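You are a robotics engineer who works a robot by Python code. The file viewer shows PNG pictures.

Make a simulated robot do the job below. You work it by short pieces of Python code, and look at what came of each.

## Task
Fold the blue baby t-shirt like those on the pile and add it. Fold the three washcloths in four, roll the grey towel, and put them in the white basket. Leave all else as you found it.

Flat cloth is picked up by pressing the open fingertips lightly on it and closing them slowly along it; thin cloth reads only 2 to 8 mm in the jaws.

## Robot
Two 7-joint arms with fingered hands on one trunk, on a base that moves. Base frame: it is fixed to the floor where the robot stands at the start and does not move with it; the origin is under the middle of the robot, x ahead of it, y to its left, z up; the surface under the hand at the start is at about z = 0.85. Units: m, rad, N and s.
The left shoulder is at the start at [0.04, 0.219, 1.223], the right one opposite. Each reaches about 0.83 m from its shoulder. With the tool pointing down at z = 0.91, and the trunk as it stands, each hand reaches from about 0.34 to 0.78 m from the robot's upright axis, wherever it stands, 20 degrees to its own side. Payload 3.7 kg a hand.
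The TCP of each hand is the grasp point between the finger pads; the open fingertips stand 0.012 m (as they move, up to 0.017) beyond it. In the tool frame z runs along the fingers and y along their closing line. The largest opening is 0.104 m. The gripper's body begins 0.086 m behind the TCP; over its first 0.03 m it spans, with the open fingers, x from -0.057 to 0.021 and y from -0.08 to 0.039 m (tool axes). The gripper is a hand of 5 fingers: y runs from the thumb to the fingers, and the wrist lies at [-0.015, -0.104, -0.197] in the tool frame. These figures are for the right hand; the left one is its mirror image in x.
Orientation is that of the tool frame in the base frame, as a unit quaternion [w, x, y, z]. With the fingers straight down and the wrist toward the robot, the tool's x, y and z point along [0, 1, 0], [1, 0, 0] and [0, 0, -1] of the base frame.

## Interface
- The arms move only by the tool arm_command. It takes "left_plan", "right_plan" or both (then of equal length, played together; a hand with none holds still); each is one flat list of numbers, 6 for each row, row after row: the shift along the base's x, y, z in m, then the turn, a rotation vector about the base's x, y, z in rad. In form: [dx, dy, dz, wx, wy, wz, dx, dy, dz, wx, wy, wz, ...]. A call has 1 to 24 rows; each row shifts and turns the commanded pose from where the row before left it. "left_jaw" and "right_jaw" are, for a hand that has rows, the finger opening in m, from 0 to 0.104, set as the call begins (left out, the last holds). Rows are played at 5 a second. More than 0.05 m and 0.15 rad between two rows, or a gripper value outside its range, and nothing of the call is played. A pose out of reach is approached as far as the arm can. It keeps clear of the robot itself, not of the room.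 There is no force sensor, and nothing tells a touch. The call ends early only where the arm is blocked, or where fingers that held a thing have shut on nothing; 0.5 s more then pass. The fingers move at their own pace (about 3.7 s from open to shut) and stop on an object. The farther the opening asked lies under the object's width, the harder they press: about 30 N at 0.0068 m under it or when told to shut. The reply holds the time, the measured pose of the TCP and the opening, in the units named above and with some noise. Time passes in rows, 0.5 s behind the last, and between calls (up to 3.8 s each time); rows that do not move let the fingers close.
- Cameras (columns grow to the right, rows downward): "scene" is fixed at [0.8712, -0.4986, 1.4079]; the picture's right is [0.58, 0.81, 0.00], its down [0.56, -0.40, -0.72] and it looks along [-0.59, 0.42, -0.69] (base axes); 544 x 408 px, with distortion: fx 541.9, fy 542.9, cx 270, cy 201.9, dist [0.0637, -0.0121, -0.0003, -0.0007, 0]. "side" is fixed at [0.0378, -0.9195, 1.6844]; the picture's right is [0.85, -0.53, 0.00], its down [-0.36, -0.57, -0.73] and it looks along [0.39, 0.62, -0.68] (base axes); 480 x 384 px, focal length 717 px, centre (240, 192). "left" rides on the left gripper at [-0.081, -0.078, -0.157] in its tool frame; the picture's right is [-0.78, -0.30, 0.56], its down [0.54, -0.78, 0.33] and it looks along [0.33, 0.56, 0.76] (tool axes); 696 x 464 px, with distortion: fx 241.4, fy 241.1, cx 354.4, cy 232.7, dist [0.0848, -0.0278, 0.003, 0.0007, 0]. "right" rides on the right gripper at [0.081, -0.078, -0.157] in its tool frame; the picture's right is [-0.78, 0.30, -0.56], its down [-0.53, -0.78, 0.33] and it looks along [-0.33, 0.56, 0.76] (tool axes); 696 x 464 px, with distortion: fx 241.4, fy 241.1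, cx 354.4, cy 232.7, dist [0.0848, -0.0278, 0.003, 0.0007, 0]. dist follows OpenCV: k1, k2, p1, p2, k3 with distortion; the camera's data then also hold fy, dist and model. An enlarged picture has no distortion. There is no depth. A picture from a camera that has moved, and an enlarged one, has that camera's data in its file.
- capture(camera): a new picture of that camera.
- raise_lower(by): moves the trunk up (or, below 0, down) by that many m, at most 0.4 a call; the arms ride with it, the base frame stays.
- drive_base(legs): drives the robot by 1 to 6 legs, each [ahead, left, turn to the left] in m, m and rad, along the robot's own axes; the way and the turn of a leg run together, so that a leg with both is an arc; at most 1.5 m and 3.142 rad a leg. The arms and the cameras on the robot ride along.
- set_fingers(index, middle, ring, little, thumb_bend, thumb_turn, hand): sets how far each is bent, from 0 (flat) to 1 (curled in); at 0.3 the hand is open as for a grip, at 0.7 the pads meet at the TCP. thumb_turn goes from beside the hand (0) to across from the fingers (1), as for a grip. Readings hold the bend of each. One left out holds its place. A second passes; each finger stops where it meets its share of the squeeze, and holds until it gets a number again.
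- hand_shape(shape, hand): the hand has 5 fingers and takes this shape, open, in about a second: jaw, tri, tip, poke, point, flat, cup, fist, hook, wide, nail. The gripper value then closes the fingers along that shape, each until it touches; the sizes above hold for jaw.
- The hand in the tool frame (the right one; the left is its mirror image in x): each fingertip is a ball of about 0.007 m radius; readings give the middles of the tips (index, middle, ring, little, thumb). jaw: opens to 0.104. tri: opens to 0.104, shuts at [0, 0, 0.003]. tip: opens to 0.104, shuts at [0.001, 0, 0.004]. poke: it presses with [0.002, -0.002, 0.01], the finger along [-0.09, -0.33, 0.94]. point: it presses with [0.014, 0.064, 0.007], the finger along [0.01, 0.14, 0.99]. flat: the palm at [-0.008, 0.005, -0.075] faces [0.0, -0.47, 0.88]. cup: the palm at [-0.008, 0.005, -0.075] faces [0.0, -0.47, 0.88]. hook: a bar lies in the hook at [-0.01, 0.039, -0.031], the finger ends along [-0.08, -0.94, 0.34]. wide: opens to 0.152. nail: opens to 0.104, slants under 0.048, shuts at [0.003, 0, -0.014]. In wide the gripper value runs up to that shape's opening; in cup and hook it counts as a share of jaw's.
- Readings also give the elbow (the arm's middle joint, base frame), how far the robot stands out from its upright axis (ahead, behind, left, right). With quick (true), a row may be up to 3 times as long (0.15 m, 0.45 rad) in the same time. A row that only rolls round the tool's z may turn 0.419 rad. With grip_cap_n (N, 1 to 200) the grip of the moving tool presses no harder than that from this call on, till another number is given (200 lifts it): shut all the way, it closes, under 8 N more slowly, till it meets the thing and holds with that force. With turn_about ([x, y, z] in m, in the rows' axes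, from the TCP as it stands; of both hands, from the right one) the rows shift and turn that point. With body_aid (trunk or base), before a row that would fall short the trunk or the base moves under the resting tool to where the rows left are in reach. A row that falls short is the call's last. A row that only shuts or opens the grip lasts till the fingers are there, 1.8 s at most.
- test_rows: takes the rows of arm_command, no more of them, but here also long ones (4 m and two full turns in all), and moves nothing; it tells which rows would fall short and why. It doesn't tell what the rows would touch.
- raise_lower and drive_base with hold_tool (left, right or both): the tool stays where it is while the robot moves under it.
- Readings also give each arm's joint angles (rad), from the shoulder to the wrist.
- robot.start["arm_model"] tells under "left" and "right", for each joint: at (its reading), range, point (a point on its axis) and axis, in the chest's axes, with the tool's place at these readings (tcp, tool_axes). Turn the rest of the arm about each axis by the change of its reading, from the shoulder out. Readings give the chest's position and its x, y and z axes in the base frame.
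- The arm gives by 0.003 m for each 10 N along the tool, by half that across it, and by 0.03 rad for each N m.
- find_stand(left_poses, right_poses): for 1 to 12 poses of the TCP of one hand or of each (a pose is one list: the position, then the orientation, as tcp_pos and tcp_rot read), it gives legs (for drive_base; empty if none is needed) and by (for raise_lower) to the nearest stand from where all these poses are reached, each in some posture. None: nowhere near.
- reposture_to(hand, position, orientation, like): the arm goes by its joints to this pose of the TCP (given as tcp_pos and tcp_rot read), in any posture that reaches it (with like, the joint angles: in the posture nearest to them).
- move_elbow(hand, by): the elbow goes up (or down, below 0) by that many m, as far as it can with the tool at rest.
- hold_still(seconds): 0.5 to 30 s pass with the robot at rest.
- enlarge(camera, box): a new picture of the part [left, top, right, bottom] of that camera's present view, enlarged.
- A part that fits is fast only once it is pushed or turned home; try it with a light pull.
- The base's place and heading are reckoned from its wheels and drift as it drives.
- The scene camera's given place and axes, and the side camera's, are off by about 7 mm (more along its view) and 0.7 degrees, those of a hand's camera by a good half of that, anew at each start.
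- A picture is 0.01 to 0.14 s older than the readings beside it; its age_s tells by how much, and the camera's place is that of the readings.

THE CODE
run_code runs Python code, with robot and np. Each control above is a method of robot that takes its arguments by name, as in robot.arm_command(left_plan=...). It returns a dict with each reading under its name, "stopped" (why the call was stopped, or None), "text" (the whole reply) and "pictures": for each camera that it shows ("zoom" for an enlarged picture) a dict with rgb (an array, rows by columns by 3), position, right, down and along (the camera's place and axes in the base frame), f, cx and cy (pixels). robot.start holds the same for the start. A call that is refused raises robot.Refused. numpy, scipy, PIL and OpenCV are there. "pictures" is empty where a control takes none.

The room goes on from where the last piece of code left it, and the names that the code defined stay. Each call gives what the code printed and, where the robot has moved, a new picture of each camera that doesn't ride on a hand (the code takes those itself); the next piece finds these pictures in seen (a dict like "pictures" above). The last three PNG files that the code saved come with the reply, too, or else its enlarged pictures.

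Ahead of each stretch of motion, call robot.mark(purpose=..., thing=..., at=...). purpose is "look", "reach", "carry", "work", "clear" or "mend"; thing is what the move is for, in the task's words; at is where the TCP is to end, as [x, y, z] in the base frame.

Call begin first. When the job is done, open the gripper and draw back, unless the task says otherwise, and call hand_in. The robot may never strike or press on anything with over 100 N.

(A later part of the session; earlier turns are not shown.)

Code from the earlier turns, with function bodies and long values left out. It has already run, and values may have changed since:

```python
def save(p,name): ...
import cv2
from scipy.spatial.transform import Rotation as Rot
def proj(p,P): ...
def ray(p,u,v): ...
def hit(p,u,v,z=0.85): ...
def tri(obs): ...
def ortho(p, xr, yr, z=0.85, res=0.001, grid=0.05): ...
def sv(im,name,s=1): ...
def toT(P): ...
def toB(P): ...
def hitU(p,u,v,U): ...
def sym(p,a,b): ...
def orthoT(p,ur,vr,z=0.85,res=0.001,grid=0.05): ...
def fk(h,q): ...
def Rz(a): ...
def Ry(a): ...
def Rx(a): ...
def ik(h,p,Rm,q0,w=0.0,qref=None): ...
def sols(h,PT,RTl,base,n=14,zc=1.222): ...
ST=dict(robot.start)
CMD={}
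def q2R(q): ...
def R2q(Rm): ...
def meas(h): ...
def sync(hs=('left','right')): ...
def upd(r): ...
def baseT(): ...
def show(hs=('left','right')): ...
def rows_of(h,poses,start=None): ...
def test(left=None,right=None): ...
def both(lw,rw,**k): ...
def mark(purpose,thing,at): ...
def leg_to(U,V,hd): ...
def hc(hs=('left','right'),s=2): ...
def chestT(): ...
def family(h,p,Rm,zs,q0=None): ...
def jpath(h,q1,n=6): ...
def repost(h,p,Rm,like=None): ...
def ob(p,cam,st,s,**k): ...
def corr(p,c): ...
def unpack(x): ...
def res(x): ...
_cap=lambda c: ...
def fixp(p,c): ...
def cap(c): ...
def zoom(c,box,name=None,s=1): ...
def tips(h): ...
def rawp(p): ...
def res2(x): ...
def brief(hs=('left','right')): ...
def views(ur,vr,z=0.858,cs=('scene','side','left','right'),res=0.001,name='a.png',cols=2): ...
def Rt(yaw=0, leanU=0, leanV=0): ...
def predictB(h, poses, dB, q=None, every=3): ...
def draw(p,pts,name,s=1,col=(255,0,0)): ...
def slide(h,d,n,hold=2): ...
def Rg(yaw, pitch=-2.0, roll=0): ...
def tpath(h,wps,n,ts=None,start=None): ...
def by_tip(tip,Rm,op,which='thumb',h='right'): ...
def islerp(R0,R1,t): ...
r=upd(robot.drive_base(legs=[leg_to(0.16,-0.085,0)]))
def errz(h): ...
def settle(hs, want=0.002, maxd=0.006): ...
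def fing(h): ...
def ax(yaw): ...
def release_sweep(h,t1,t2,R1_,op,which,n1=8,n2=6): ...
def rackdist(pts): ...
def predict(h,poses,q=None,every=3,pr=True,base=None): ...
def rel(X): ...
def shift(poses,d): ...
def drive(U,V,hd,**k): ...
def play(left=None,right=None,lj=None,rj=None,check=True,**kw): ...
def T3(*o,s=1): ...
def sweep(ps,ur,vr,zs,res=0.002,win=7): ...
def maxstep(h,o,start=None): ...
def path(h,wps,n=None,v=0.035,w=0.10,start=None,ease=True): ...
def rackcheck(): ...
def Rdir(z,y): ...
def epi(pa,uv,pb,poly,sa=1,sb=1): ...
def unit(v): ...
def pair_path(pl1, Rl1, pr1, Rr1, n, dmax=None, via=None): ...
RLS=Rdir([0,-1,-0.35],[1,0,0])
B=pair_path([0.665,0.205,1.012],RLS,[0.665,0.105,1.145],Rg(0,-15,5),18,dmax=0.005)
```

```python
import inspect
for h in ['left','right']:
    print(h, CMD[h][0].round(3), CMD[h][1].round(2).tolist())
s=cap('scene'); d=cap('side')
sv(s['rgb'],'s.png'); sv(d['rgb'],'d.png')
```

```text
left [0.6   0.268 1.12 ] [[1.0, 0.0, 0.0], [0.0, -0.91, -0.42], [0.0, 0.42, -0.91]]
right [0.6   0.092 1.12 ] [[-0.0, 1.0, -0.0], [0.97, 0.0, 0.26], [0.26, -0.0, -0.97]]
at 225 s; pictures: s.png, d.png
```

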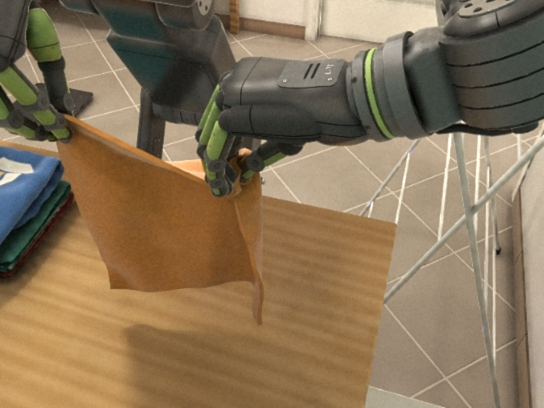

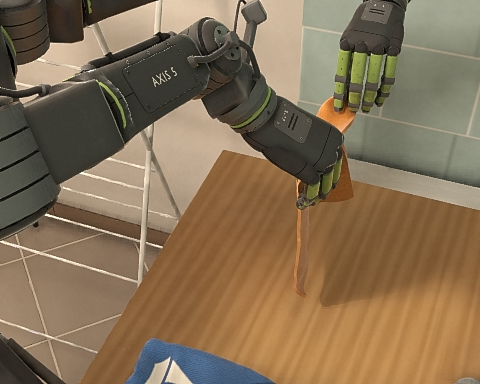

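```python
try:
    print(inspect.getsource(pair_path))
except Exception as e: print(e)
print(len(B[0]), B[0][-1][0], B[1][-1][0])
l=cap('left'); r=cap('right')
sv(l['rgb'],'l.png'); sv(r['rgb'],'r.png')
z=zoom('scene',[40,80,340,340],'z.png')
print(ST.keys())
```

```text
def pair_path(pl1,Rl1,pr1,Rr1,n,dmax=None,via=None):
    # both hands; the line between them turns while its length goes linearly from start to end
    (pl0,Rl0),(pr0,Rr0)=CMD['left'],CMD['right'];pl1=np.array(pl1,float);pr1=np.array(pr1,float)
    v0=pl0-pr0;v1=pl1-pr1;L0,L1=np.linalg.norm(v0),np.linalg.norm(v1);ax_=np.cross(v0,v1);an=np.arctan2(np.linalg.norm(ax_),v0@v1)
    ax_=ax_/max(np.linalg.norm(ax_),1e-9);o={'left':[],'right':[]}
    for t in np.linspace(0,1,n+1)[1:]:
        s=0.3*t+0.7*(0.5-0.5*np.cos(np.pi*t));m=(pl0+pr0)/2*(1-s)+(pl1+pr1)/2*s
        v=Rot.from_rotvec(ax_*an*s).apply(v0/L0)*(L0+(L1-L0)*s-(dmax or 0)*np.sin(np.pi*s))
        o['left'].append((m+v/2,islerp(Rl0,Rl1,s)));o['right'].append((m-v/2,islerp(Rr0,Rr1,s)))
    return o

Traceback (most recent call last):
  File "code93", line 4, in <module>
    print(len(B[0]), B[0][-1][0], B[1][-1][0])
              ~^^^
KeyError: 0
at 225 s; pictures: none, as the robot has not moved
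```

```python
l=cap('left'); r=cap('right')
sv(l['rgb'],'l.png'); sv(r['rgb'],'r.png')
z=zoom('scene',[40,80,340,340],'z.png')
print(ST.keys())
```

```text
dict_keys(['stopped', 'text', 't', 'left_tcp_pos', 'left_tcp_rot', 'left_opening', 'left_shape', 'left_bend', 'left_fingertips', 'left_joint angles', 'left_elbow', 'right_tcp_pos', 'right_tcp_rot', 'right_opening', 'right_shape', 'right_bend', 'right_fingertips', 'right_joint angles', 'right_elbow', 'trunk travel left (down, up)', 'robot x, y, heading', 'stands out', 'chest position', 'chest axes', 'pictures', 'arm_model', "right joints allow a turn about the tool's z of", "left joints allow a turn about the tool's z of", 'left hand out of reach, approached as far as the arm can'])
at 225 s; pictures: l.png, r.png, z.png
```

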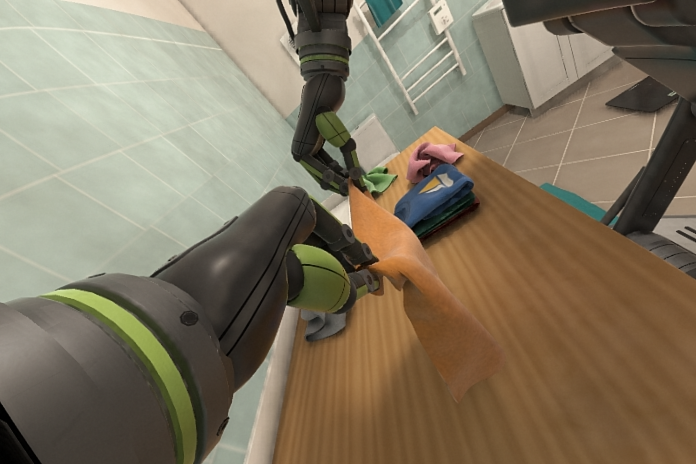

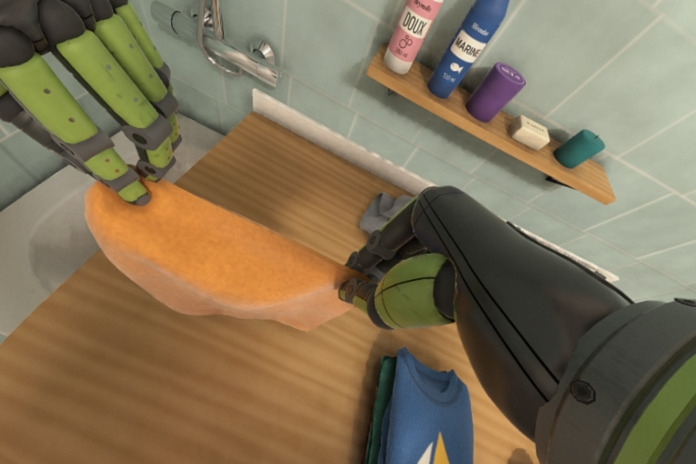

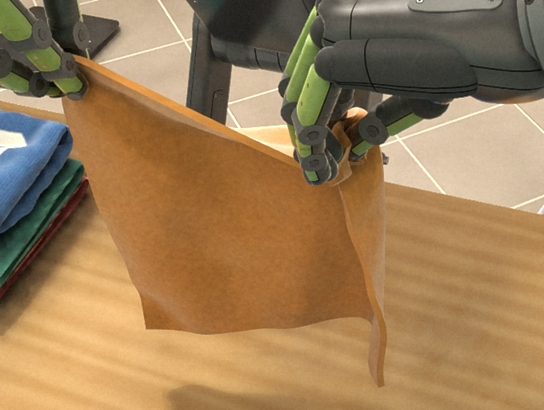

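```python
mark('mend','orange washcloth',[0.665,0.205,1.012])
play(**B)
show()
s=cap('scene'); d=cap('side')
sv(s['rgb'],'s.png'); sv(d['rgb'],'d.png')
l=cap('left'); sv(l['rgb'],'l.png')
```

```text
left p [0.6648, 0.2023, 1.0124] err [-0.2 -2.7  0.4] rot [-70.8   0.2  -0.1] open 0.0 elbow [0.268 0.413 1.103] q [0.595, 1.098, -0.695, 1.408, 2.487, -0.763, -0.077] bend [0.65, 0.71, 0.72, 0.72, 0.72, 1.0]
right p [0.6656, 0.103, 1.1435] err [ 0.6 -2.  -1.5] rot [  4.9 -14.6   0.7] open 0.0 elbow [ 0.466 -0.223  1.312] q [1.866, -0.187, -1.634, 1.302, 0.976, -1.407, 1.593] bend [0.7, 0.72, 0.72, 0.72, 0.71, 1.0]
t 228.9 base [ 0.132 -0.086  0.132] chest z 1.2228
at 230 s; pictures: scene, side, s.png, d.png, l.png
```

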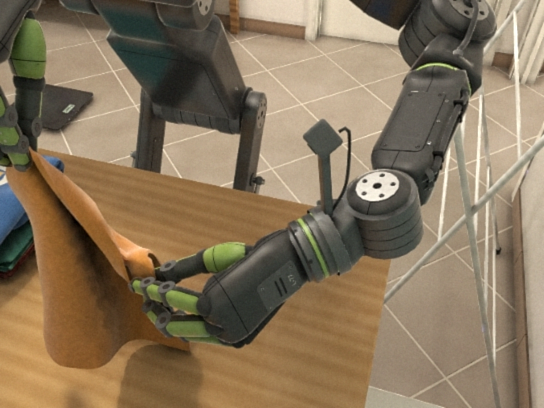

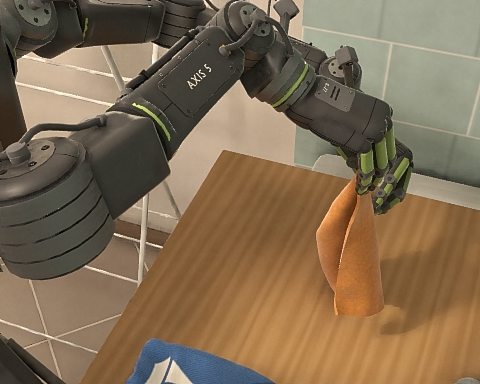

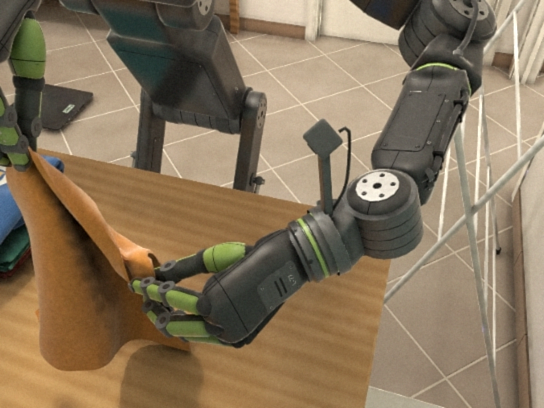

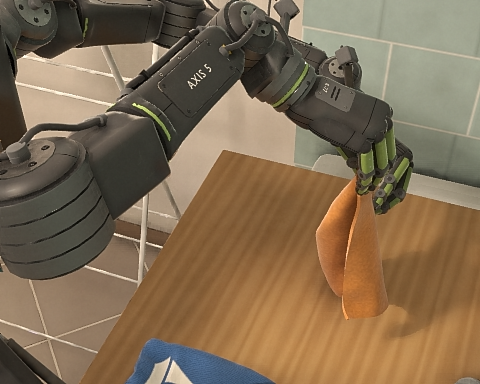

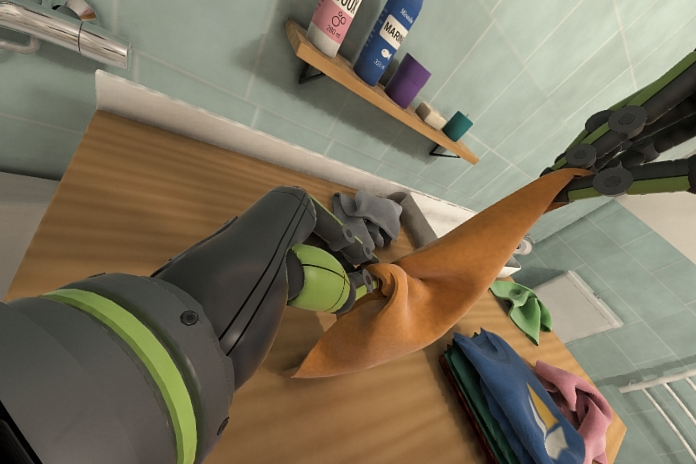

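```python
mark('mend','orange washcloth',[0.665,0.235,1.005])
play(**both([([0.665,0.235,1.005],RLS)],[([0.665,0.105,1.133],Rg(0,-15,5))],n=9),lj=0.06)
show()
s=cap('scene'); d=cap('side')
l=cap('left'); sv(l['rgb'],'l.png')
r=cap('right'); sv(r['rgb'],'r.png')
```

```text
left p [0.6652, 0.2325, 1.0046] err [ 0.2 -2.5 -0.4] rot [-70.6  -0.   -0.3] open 0.0597 elbow [0.268 0.412 1.101] q [0.585, 1.091, -0.66, 1.304, 2.513, -0.859, -0.141] bend [0.47, 0.47, 0.47, 0.47, 0.47, 1.0]
right p [0.6655, 0.1032, 1.1327] err [ 0.5 -1.8 -0.3] rot [  5.  -15.    0.8] open 0.0 elbow [ 0.472 -0.223  1.294] q [1.803, -0.182, -1.599, 1.319, 0.899, -1.438, 1.592] bend [0.7, 0.72, 0.72, 0.72, 0.71, 1.0]
t 232.2 base [ 0.132 -0.086  0.132] chest z 1.2229
at 233 s; pictures: scene, side, l.png, r.png
```

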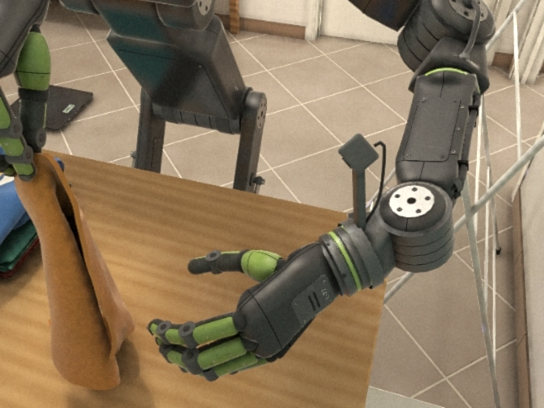

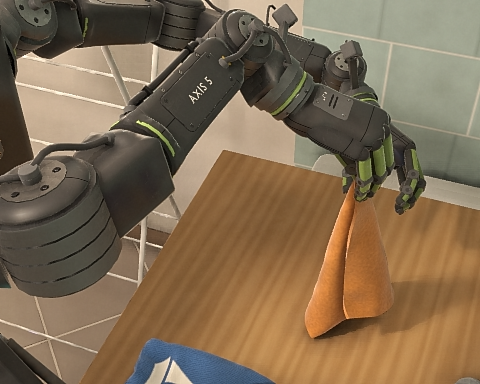

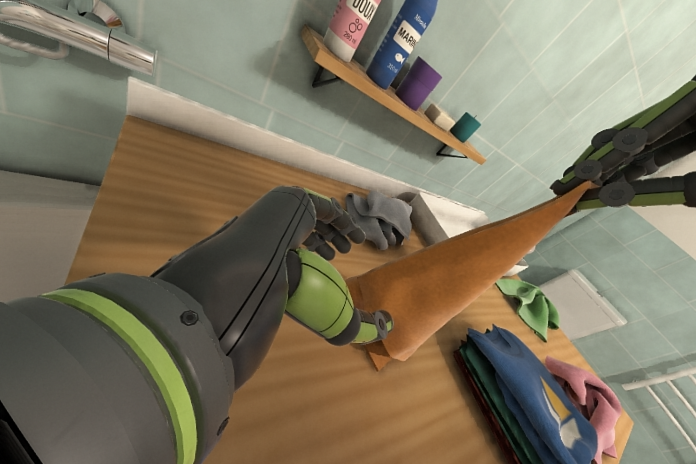

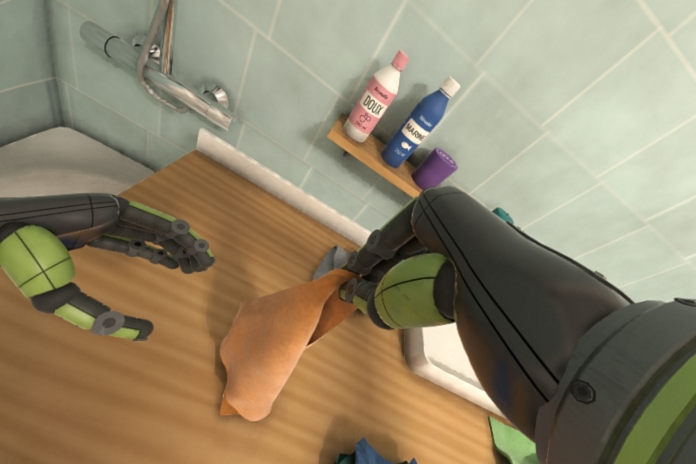

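```python
zs=zoom('scene',[0,130,200,408],'zs.png',1.5)
zd=zoom('side',[270,170,430,360],'zd.png',1.5)
zl=zoom('left',[300,160,620,400],'zl.png',1)
zr=zoom('right',[180,240,400,440])
print(zs['rgb'].shape,zd['rgb'].shape,zl['rgb'].shape,zr['rgb'].shape)
```

```text
(410, 544, 3) (384, 480, 3) (460, 696, 3) (460, 696, 3)
at 233 s; pictures: zs.png, zd.png, zl.png
```

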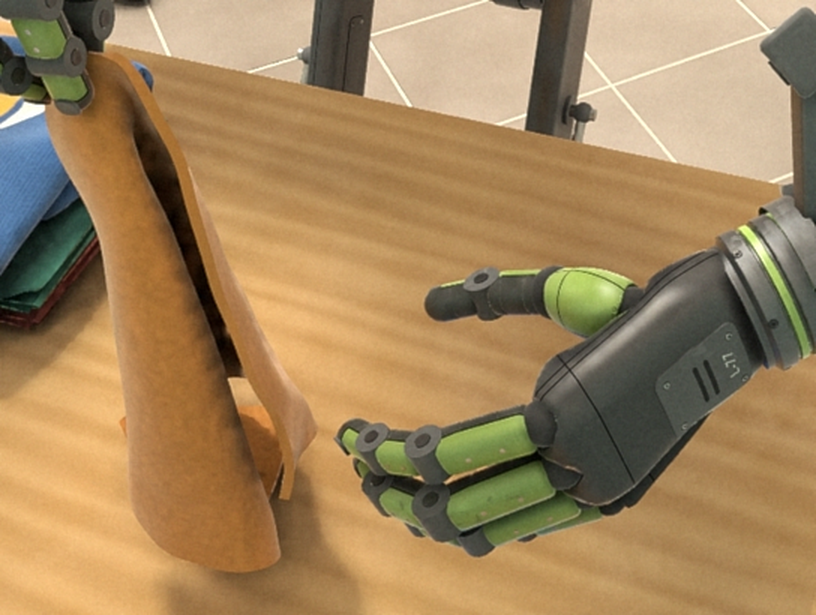

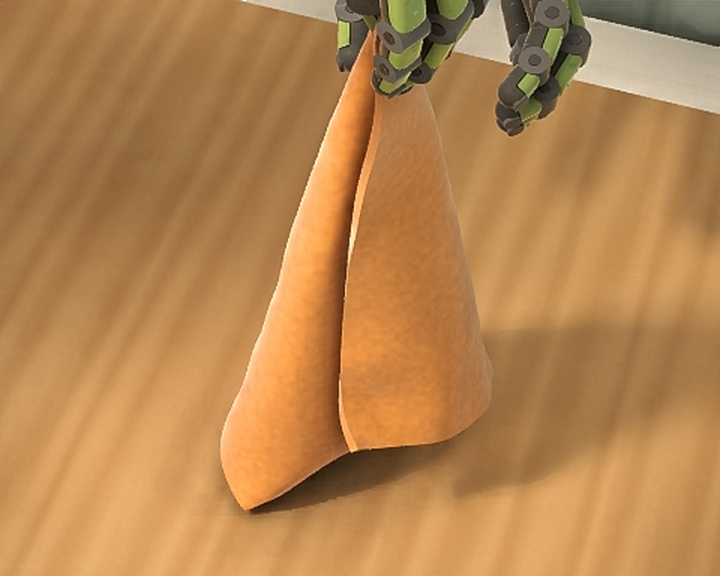

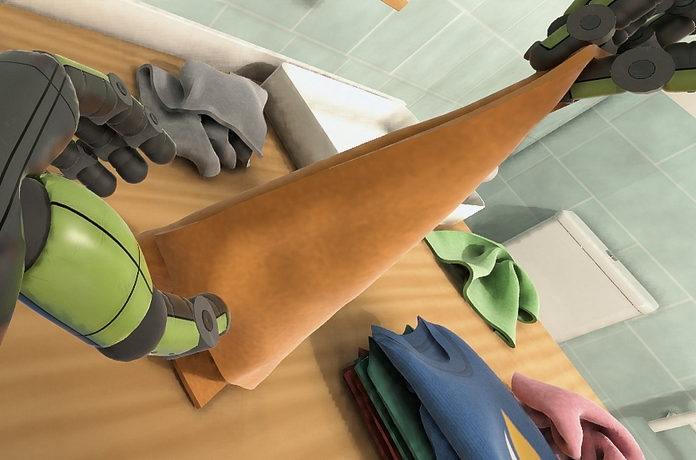

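```python
CL=T3((zs,287/1.5,498/1.5),(zl,157,235))
CR=T3((zs,123/1.5,425/1.5),(zd,352/1.5,450/1.5))
print('edge pts')
for uv in [(205,255),(240,350),(285,440)]:
    epi(zs,uv,zl,[(590,50),(440,120),(330,168),(240,200),(157,235)],1.5,1)
print('bottom edge')
epi(zs,(316,430),zl,[(157,235),(175,290),(225,380),(252,388)],1.5,1)
sv(zr['rgb'],'zr.png')
zs2=zoom('scene',[60,280,160,400],'zs2.png',1.5)
zl2=zoom('left',[335,255,435,380],'zl2.png',1)
```

```text
[0.698 0.177 0.938] [0.0033, 0.0033]
[0.672 0.068 0.912] [0.0006, 0.0006]
edge pts
[0.671 0.149 1.061] 0.0001
[0.681 0.16  1.019] 0.0002
[0.69  0.176 0.974] 0.0001
bottom edge
[0.652 0.162 0.922] 0.0002
at 233 s; pictures: zr.png, zs2.png, zl2.png
```

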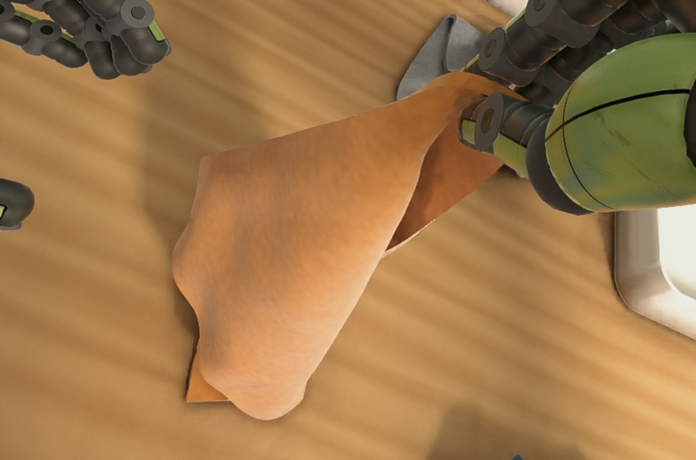

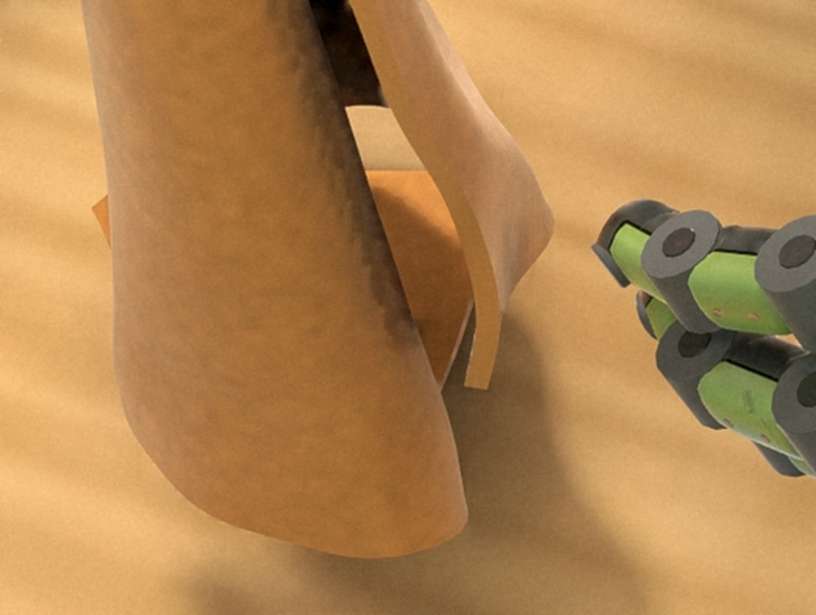

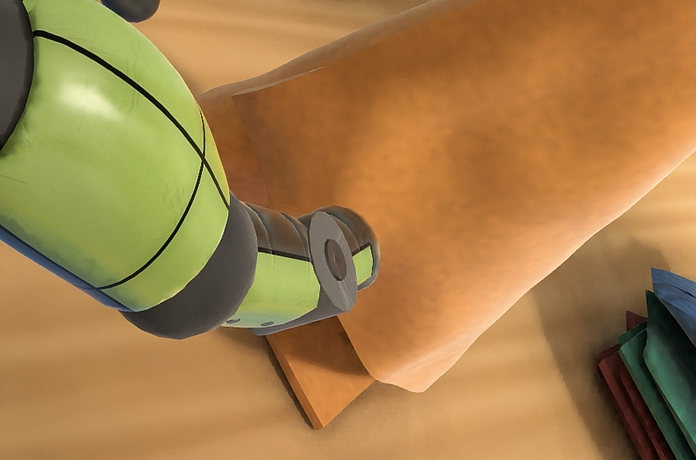

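```python
n=14
B=dict(left=tpath('left',[([0.63,0.245,0.985],RLS)],n), right=tpath('right',[([0.672,0.105,1.15],Rg(35,-15,5)),([0.68,0.105,1.134],Rg(70,-15,5))],n))
predict('left',B['left'],every=0);predict('right',B['right'],every=0)
print(test(**B)); print(maxstep('right',B['right'],None))
```

```text
left rack 0.095 worst err 0.0000 lowest elbow over board 9.00 end elb [0.24  0.428 1.102] q [ 0.42  1.16 -0.59  1.38  2.61 -0.84 -0.24]
right rack 0.456 worst err 0.0000 lowest elbow over board 1.22 end elb [ 0.491 -0.279  1.225] q [ 1.55  0.01 -1.26  1.04  1.69 -0.96 -0.25]
every row is in reach
0.7360827509650861
at 233 s; pictures: scene, side
```

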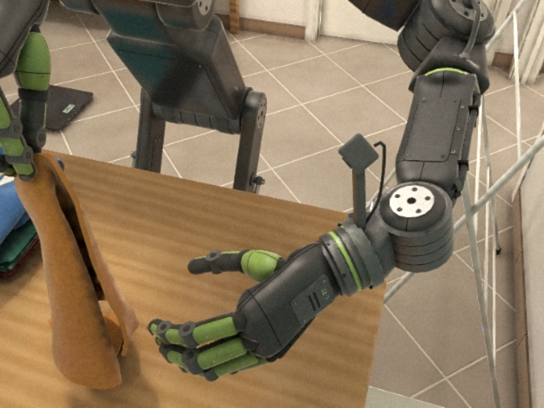

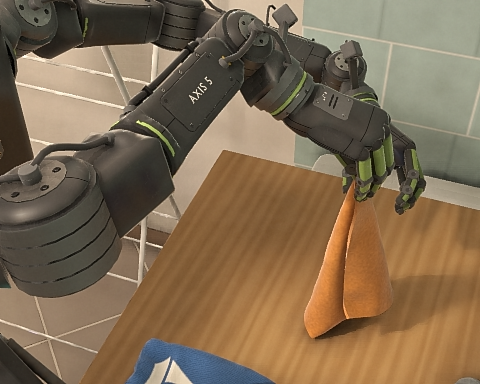

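```python
n=14
B=dict(left=tpath('left',[([0.655,0.235,0.985],RLS)],n), right=tpath('right',[([0.685,0.10,1.15],Rg(35,-15,5)),([0.705,0.095,1.134],Rg(70,-15,5))],n))
predict('left',B['left'],every=0);predict('right',B['right'],every=0)
mark('mend','orange washcloth',[0.705,0.095,1.134])
play(**B)
show()
```

```text
left rack 0.113 worst err 0.0000 lowest elbow over board 9.00 end elb [0.263 0.417 1.092] q [ 0.52  1.09 -0.64  1.3   2.54 -0.85 -0.19]
right rack 0.458 worst err 0.0000 lowest elbow over board 1.23 end elb [ 0.49  -0.267  1.225] q [ 1.55 -0.03 -1.22  0.9   1.72 -1.   -0.38]
left p [0.6544, 0.2329, 0.9843] err [-0.6 -2.1 -0.7] rot [-70.6  -0.   -0.3] open 0.0597 elbow [0.259 0.409 1.088] q [0.487, 1.07, -0.581, 1.309, 2.496, -0.866, -0.176] bend [0.47, 0.47, 0.47, 0.47, 0.47, 1.0]
right p [0.7057, 0.093, 1.1342] err [ 0.7 -2.   0.2] rot [ 13.8 -10.   70.2] open 0.0 elbow [ 0.488 -0.275  1.233] q [1.581, -0.019, -1.276, 0.895, 1.789, -0.97, -0.384] bend [0.7, 0.72, 0.72, 0.72, 0.71, 1.0]
t 236.6 base [ 0.132 -0.086  0.132] chest z 1.2231
at 237 s; pictures: scene, side
```

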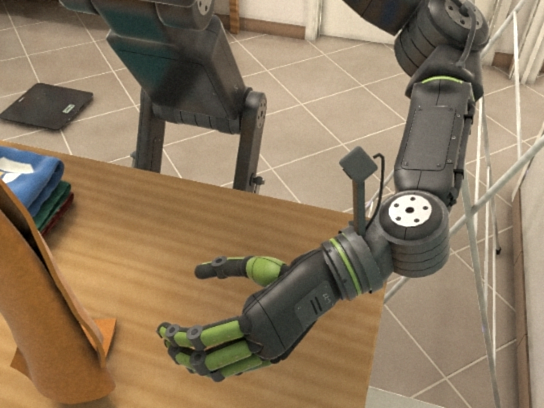

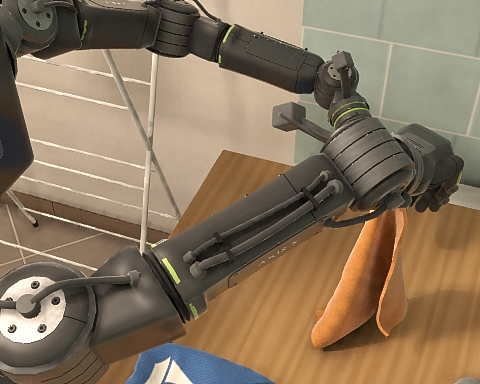

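```python
zs=zoom('scene',[0,180,220,408],'zs.png',1.5)
zl=zoom('left',[300,160,620,400],'zl.png',1)
zr=zoom('right',[180,200,460,440],'zr.png',1)
zd=zoom('side',[270,170,430,360])
```

```text
at 239 s; pictures: zs.png, zl.png, zr.png
```

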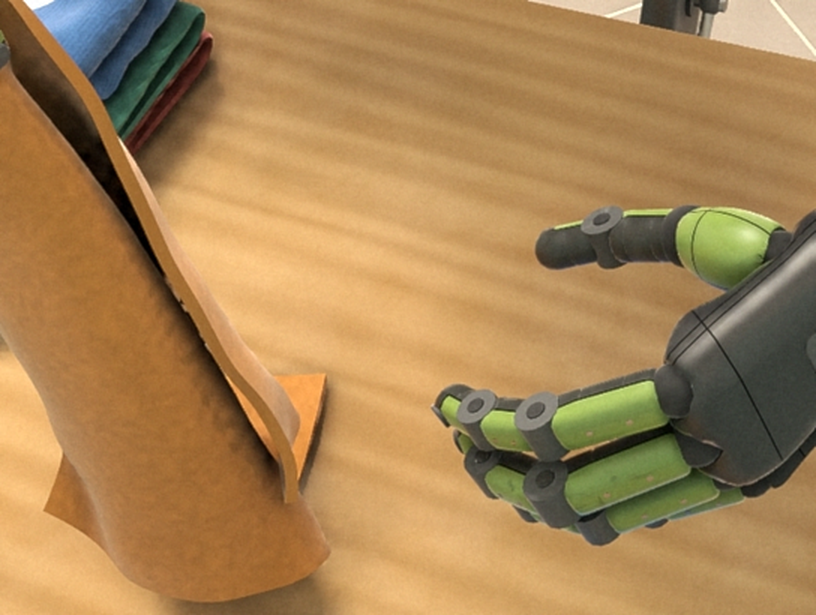

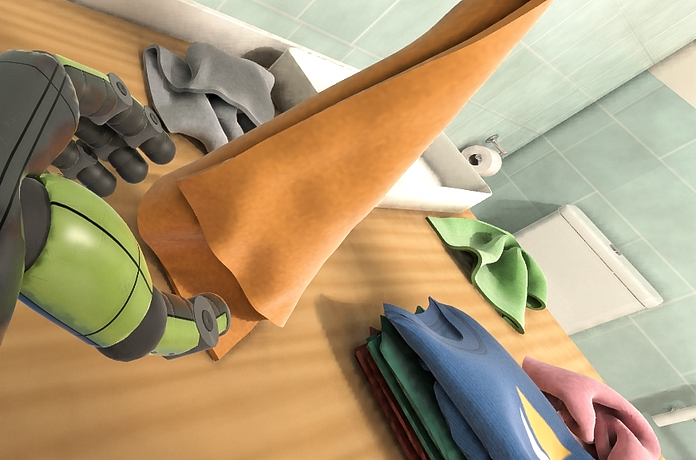

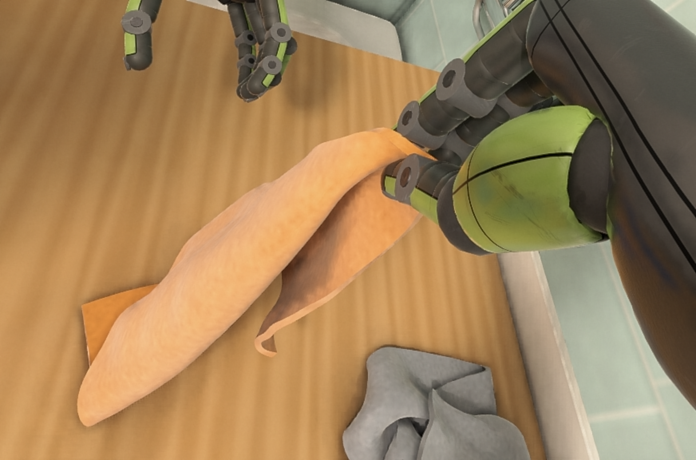

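```python
CL=T3((zs,289/1.5,502/1.5),(zl,177,180))
for uv in [(110,140),(180,290),(235,380),(283,445)]:
    epi(zs,uv,zl,[(545,0),(400,75),(330,107),(240,152),(177,180)],1.5,1)
tip=T3((zs,326/1.5,373/1.5),(zl,217,360),(zr,83,303))
lobe=T3((zr,85,425),(zl,282,326))
sv(zd['rgb'],'zd.png',1.5)
print(tips('left'))
```

```text
[0.716 0.163 0.938] [0.004, 0.004]
[0.69  0.12  1.087] 0.0002
[0.7   0.135 1.033] 0.0
[0.705 0.148 0.997] 0.0002
[0.708 0.161 0.968] 0.0001
[0.619 0.106 0.857] [0.003, 0.0073, 0.005]
[0.635 0.035 0.864] [0.0034, 0.0034]
[[0.692 0.227 0.988]
 [0.691 0.233 0.973]
 [0.692 0.241 0.958]
 [0.694 0.259 0.948]
 [0.616 0.23  0.983]]
at 239 s; pictures: zd.png
```

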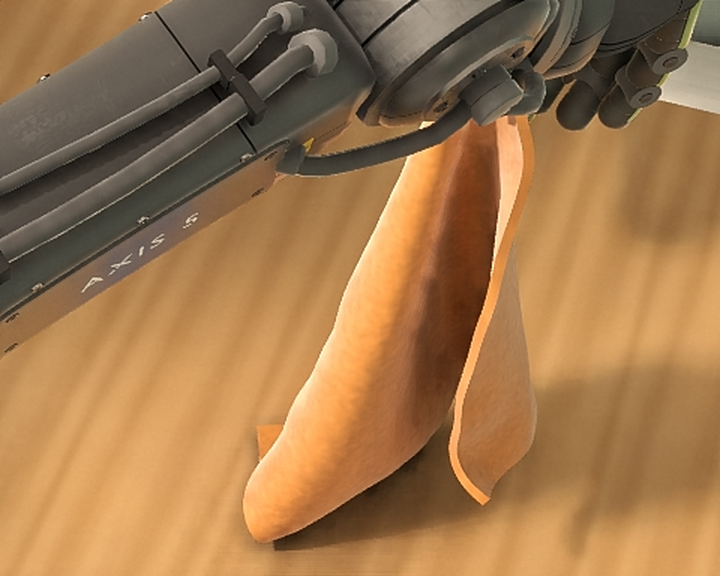

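```python
B=tpath('right',[([0.69,0.095,1.18],Rg(75,-12,5)),([0.68,0.095,1.18],Rg(78,-10,5)),([0.68,0.095,1.145],Rg(78,-10,5))],14)
mark('mend','orange washcloth',[0.68,0.095,1.145])
play(right=B)
zs=zoom('scene',[0,180,220,408],'zs.png',1.5)
zl=zoom('left',[300,160,620,400],'zl.png',1)
zr=zoom('right',[180,200,460,440],'zr.png',1)
```

```text
at 244 s; pictures: scene, side, zs.png, zl.png, zr.png
```

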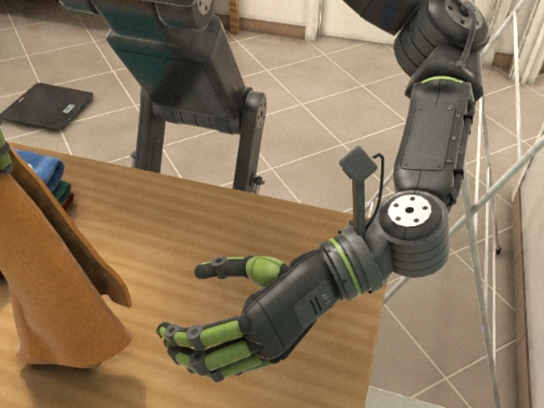

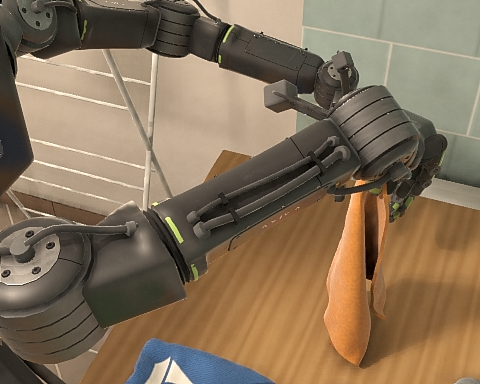

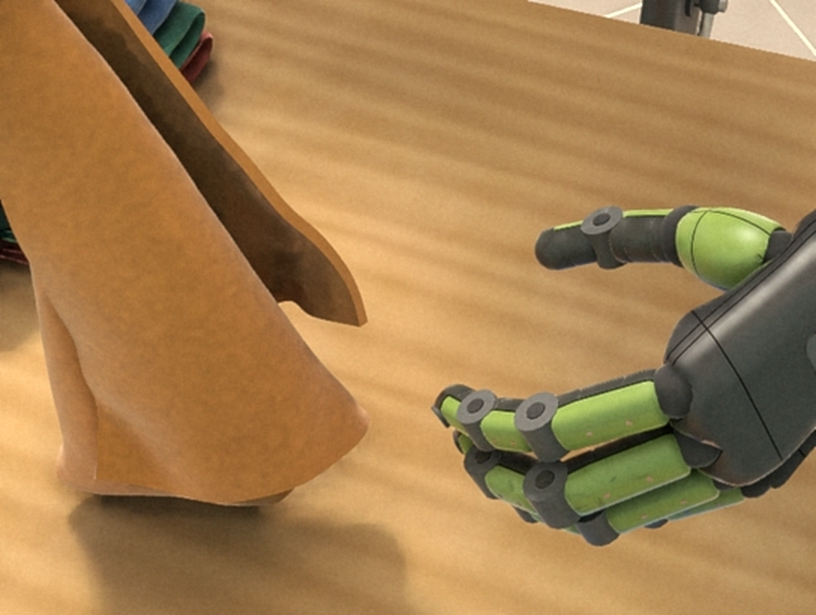

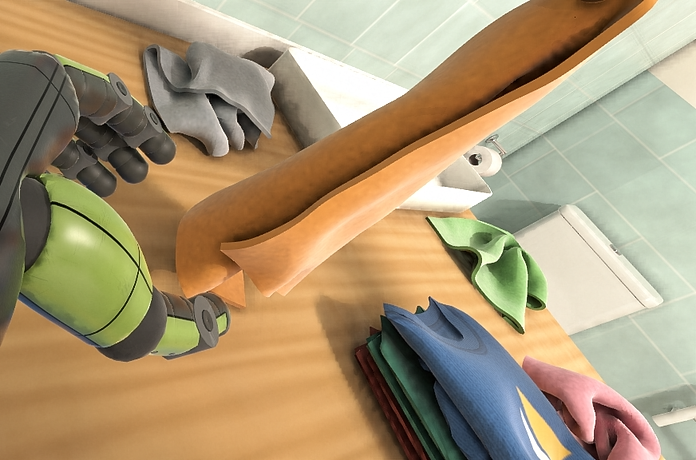

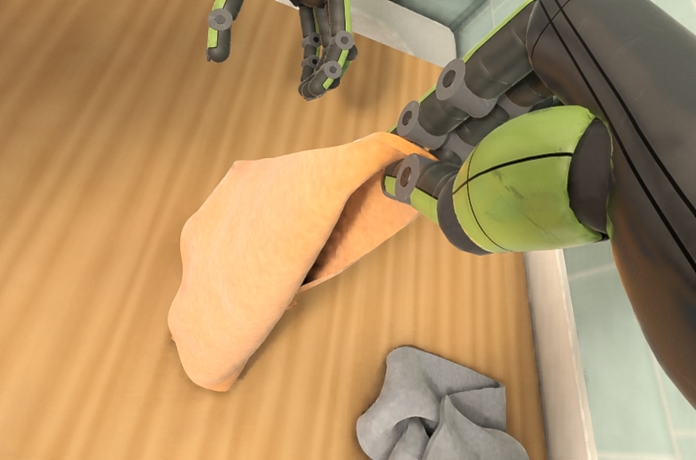

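```python
zs=zoom('scene',[0,180,220,408],'zs.png',1.5)
zl=zoom('left',[300,160,620,400],'zl.png',1)
zr=zoom('right',[180,200,460,440],'zr.png',1)
```

```text
at 244 s; pictures: zs.png, zl.png, zr.png
```

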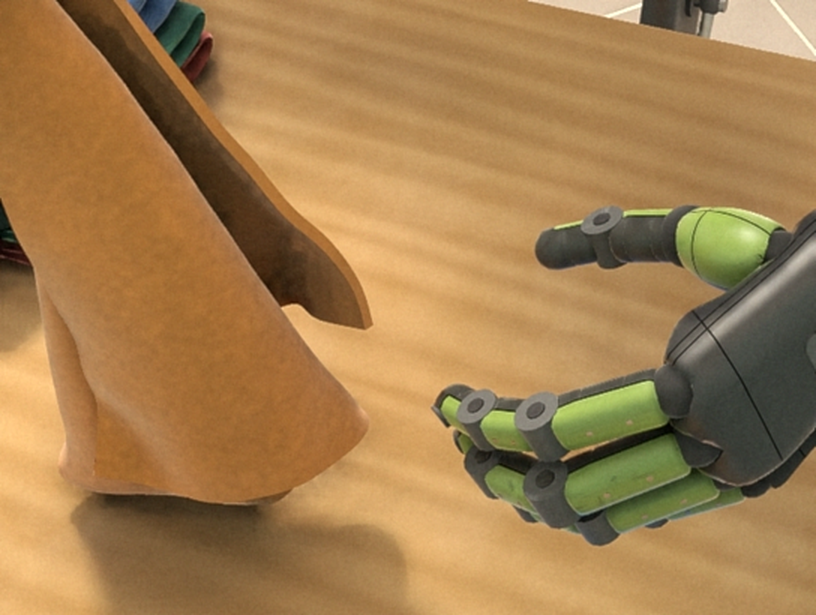

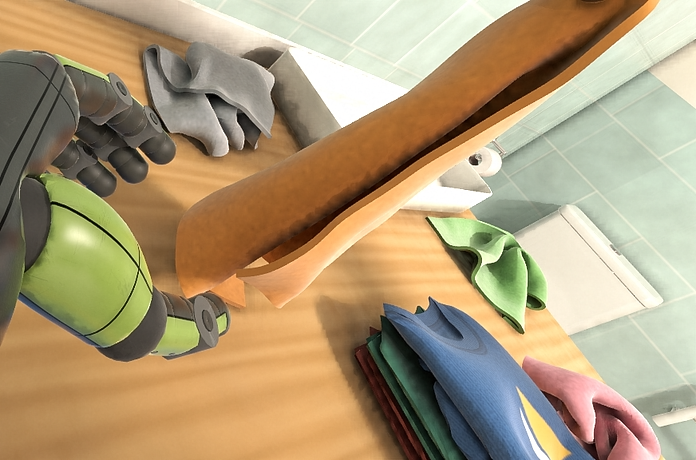

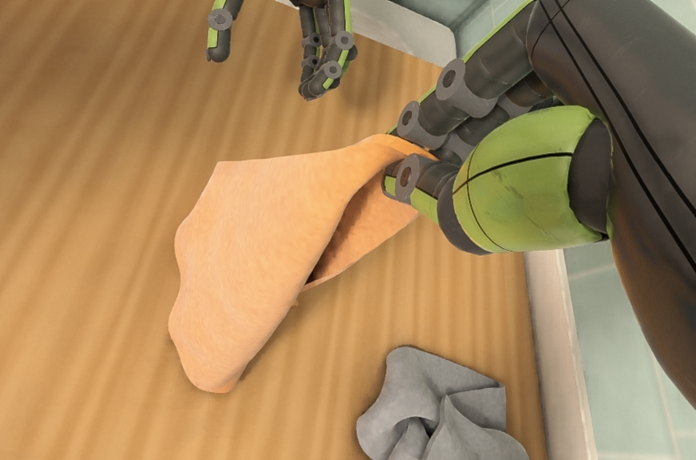

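```python
CL=T3((zs,368/1.5,327/1.5),(zl,237,272),(zr,219,162))
T3((zl,237,272),(zr,219,162))
T3((zs,368/1.5,327/1.5),(zl,229,258))
for uv in [(200,105),(265,185),(325,243)]:
    epi(zs,uv,zl,[(655,0),(550,85),(440,150),(330,225),(275,262),(237,272)],1.5,1)
epi(zs,(290,304),zl,[(237,272),(260,290),(280,308),(320,270)],1.5,1)
epi(zs,(366,425),zl,[(190,210),(177,260),(183,295),(225,280)],1.5,1)
```

```text
[0.641 0.157 0.945] [0.0032, 0.0075, 0.0084]
[0.64  0.159 0.945] [0.0077, 0.0077]
[0.652 0.164 0.954] [0.0056, 0.0056]
[0.652 0.12  1.065] 0.0002
[0.648 0.133 1.026] 0.0
[0.644 0.147 0.996] 0.0001
[0.633 0.112 0.931] 0.0001
[0.658 0.153 0.901] 0.0001
at 244 s; pictures: none, as the robot has not moved
```

```python
def hT(p,u,v,z,s=1): return toT(hit(p,u/s,v/s,z))
for z in (0.94,0.965):
    print(z)
    print('scene sil',[hT(zs,u,v,z,1.5)[:2].round(3).tolist() for u,v in [(200,195),(245,255),(285,310),(330,375),(366,425)]])
    print('left sil top',[hT(zl,u,v,z)[:2].round(3).tolist() for u,v in [(400,100),(340,130),(270,168),(215,192),(185,220)]])
    print('left gap',[hT(zl,u,v,z)[:2].round(3).tolist() for u,v in [(400,167),(330,215),(290,240),(262,257)]])
```

```text
0.94
scene sil [[0.599, 0.053], [0.622, 0.088], [0.641, 0.117], [0.663, 0.148], [0.678, 0.171]]
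left sil top [[0.933, -0.408], [0.81, -0.11], [0.737, 0.063], [0.707, 0.14], [0.685, 0.177]]
left gap [[0.77, -0.2], [0.695, 0.016], [0.672, 0.086], [0.66, 0.124]]
0.965
scene sil [[0.617, 0.071], [0.638, 0.103], [0.656, 0.131], [0.677, 0.16], [0.691, 0.182]]
left sil top [[0.88, -0.297], [0.775, -0.042], [0.713, 0.106], [0.688, 0.172], [0.668, 0.204]]
left gap [[0.741, -0.119], [0.677, 0.066], [0.657, 0.127], [0.647, 0.159]]
at 244 s; pictures: none, as the robot has not moved
```

```python
upd(robot.hold_still(seconds=4))
ims=[]
for i in range(6):
    z=zoom('left',[380,240,480,320]); ims.append(cv2.resize(z['rgb'],(348,230)))
sv(np.vstack([np.hstack(ims[:3]),np.hstack(ims[3:])]),'a.png')
zs=zoom('scene',[0,180,220,408],'zs.png',1.5)
zl=zoom('left',[300,160,620,400],'zl.png',1)
```

```text
at 248 s; pictures: scene, side, a.png, zs.png, zl.png
```

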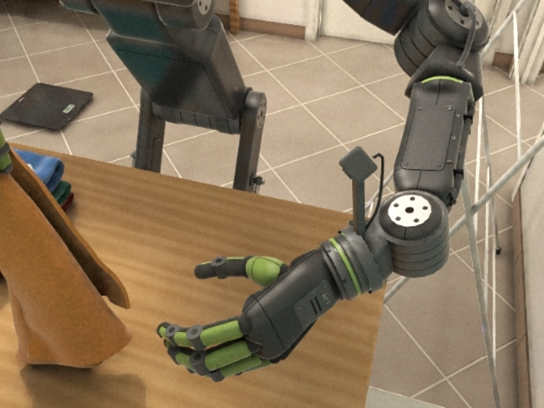

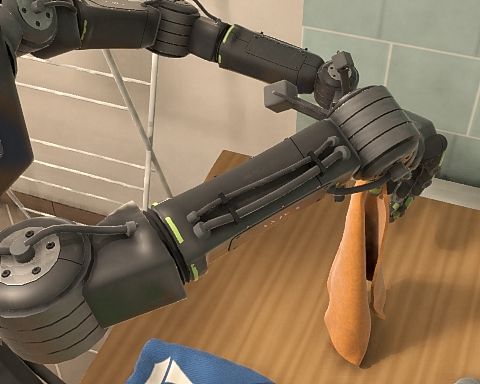

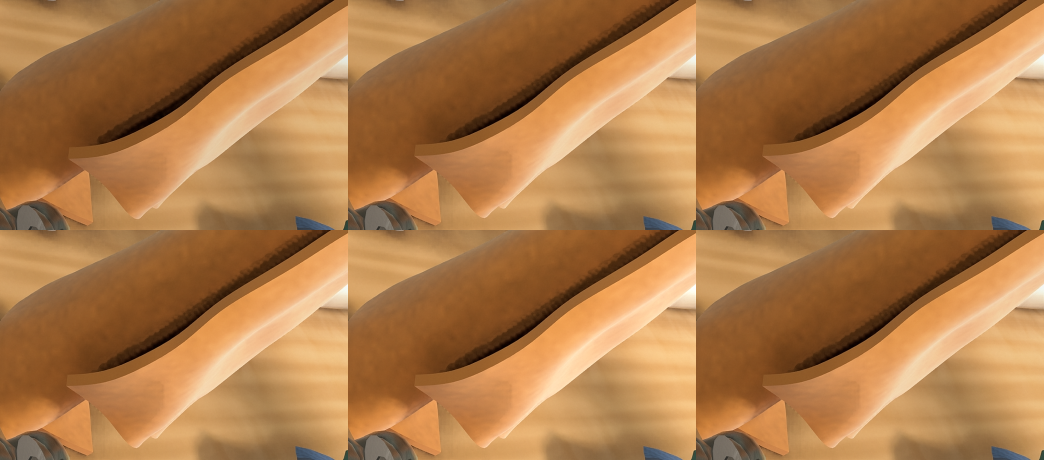

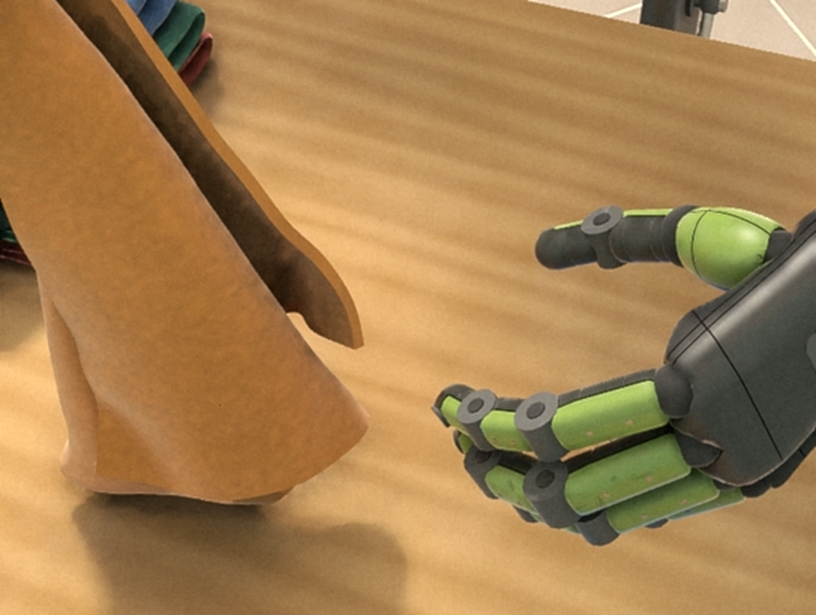

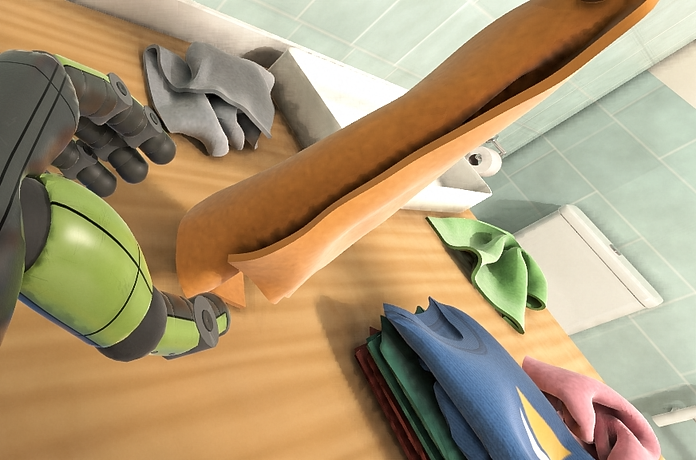

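```python
CL=T3((zs,360/1.5,347/1.5),(zl,229,258))
e1=epi(zs,(320,262),zl,[(655,0),(550,85),(440,150),(330,213),(275,248),(229,258)],1.5,1)
e2=epi(zs,(297,313),zl,[(229,262),(255,282),(273,303),(320,270)],1.5,1)
G=CL+0.023*unit(e1-CL)+0.019*unit(e2-CL); print(G)
Gp=G+[-0.006,0,0]
B=tpath('left',[(Gp+[0.003,0.045,0.012],RLS),(Gp,RLS)],12)
predict('left',B,every=0)
mark('reach','orange washcloth',Gp)
play(left=B,lj=0.038)
zs=zoom('scene',[0,180,220,408],'zs.png',1.5)
zl=zoom('left',[300,160,620,400],'zl.png',1)
zr=zoom('right',[180,200,460,440],'zr.png',1)
```

```text
[0.655 0.16  0.948] [0.0031, 0.0031]
[0.65  0.147 0.992] 0.0001
[0.636 0.117 0.931] 0.0001
[0.645 0.137 0.964]
left rack 0.109 worst err 0.0000 lowest elbow over board 9.00 end elb [0.258 0.407 1.071] q [ 0.44  1.03 -0.68  1.58  2.39 -0.56 -0.08]
at 251 s; pictures: scene, side, zs.png, zl.png, zr.png
```

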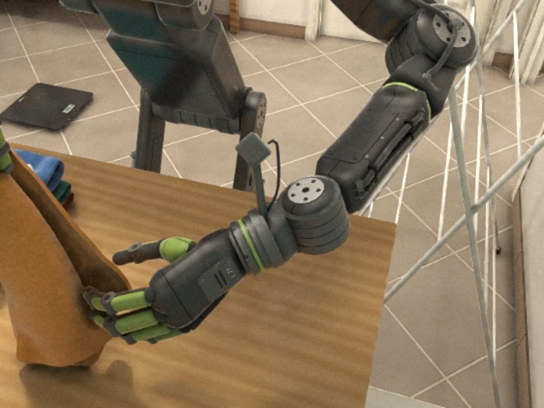

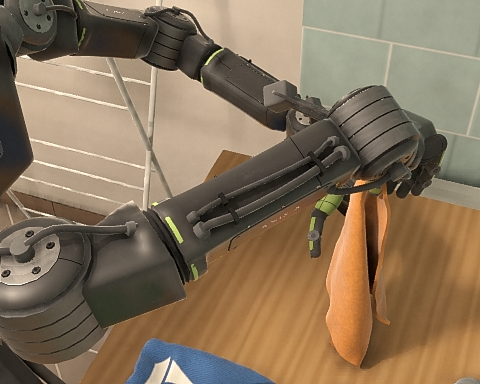

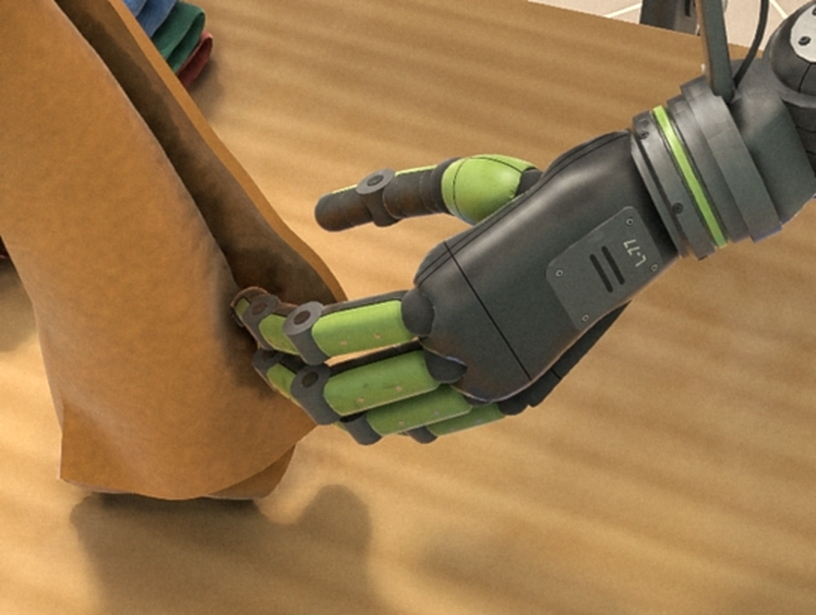

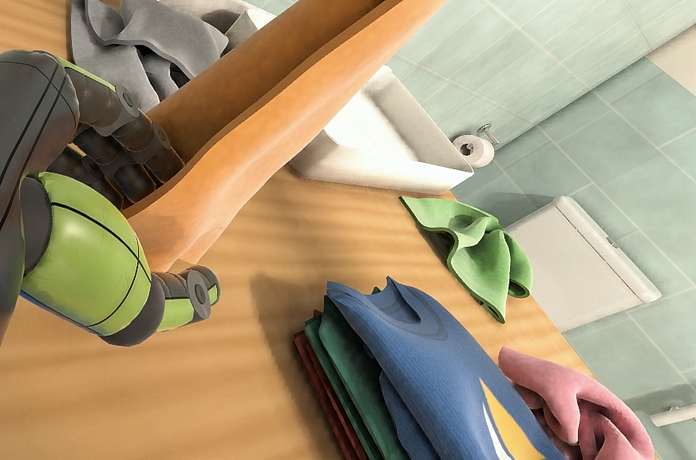

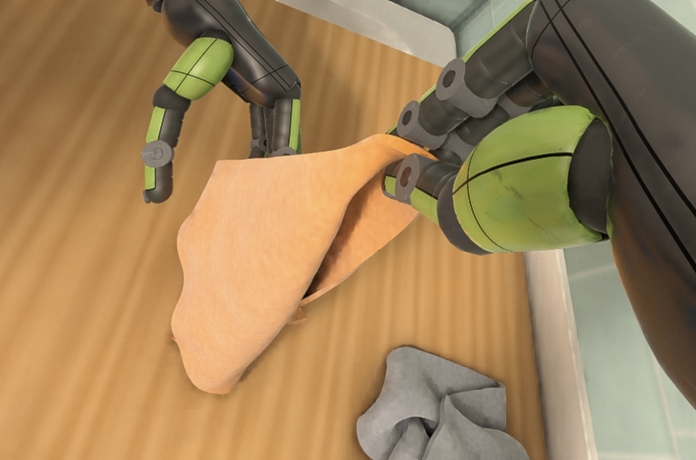

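```python
play(left=slide('left',[0,-0.003,0],4,4),lj=0)
zs=zoom('scene',[0,180,220,408],'zs.png',1.5)
zl=zoom('left',[300,160,620,400],'zl.png',1)
zr=zoom('right',[180,200,460,440],'zr.png',1)
show()
```

```text
left p [0.6387, 0.1313, 0.9629] err [-0.4 -2.7 -0.7] rot [-70.5   0.1  -0.2] open 0.0 elbow [0.254 0.4   1.069] q [0.421, 1.019, -0.66, 1.588, 2.358, -0.559, -0.056] bend [0.68, 0.71, 0.72, 0.72, 0.7, 1.0]
right p [0.6802, 0.0933, 1.1449] err [ 0.2 -1.7 -0.1] rot [11. -5. 78.] open 0.0 elbow [ 0.484 -0.263  1.267] q [1.698, -0.058, -1.428, 0.826, 2.033, -1.059, -0.522] bend [0.7, 0.72, 0.72, 0.72, 0.71, 1.0]
t 254.6 base [ 0.132 -0.086  0.132] chest z 1.2234
at 255 s; pictures: scene, side, zs.png, zl.png, zr.png
```

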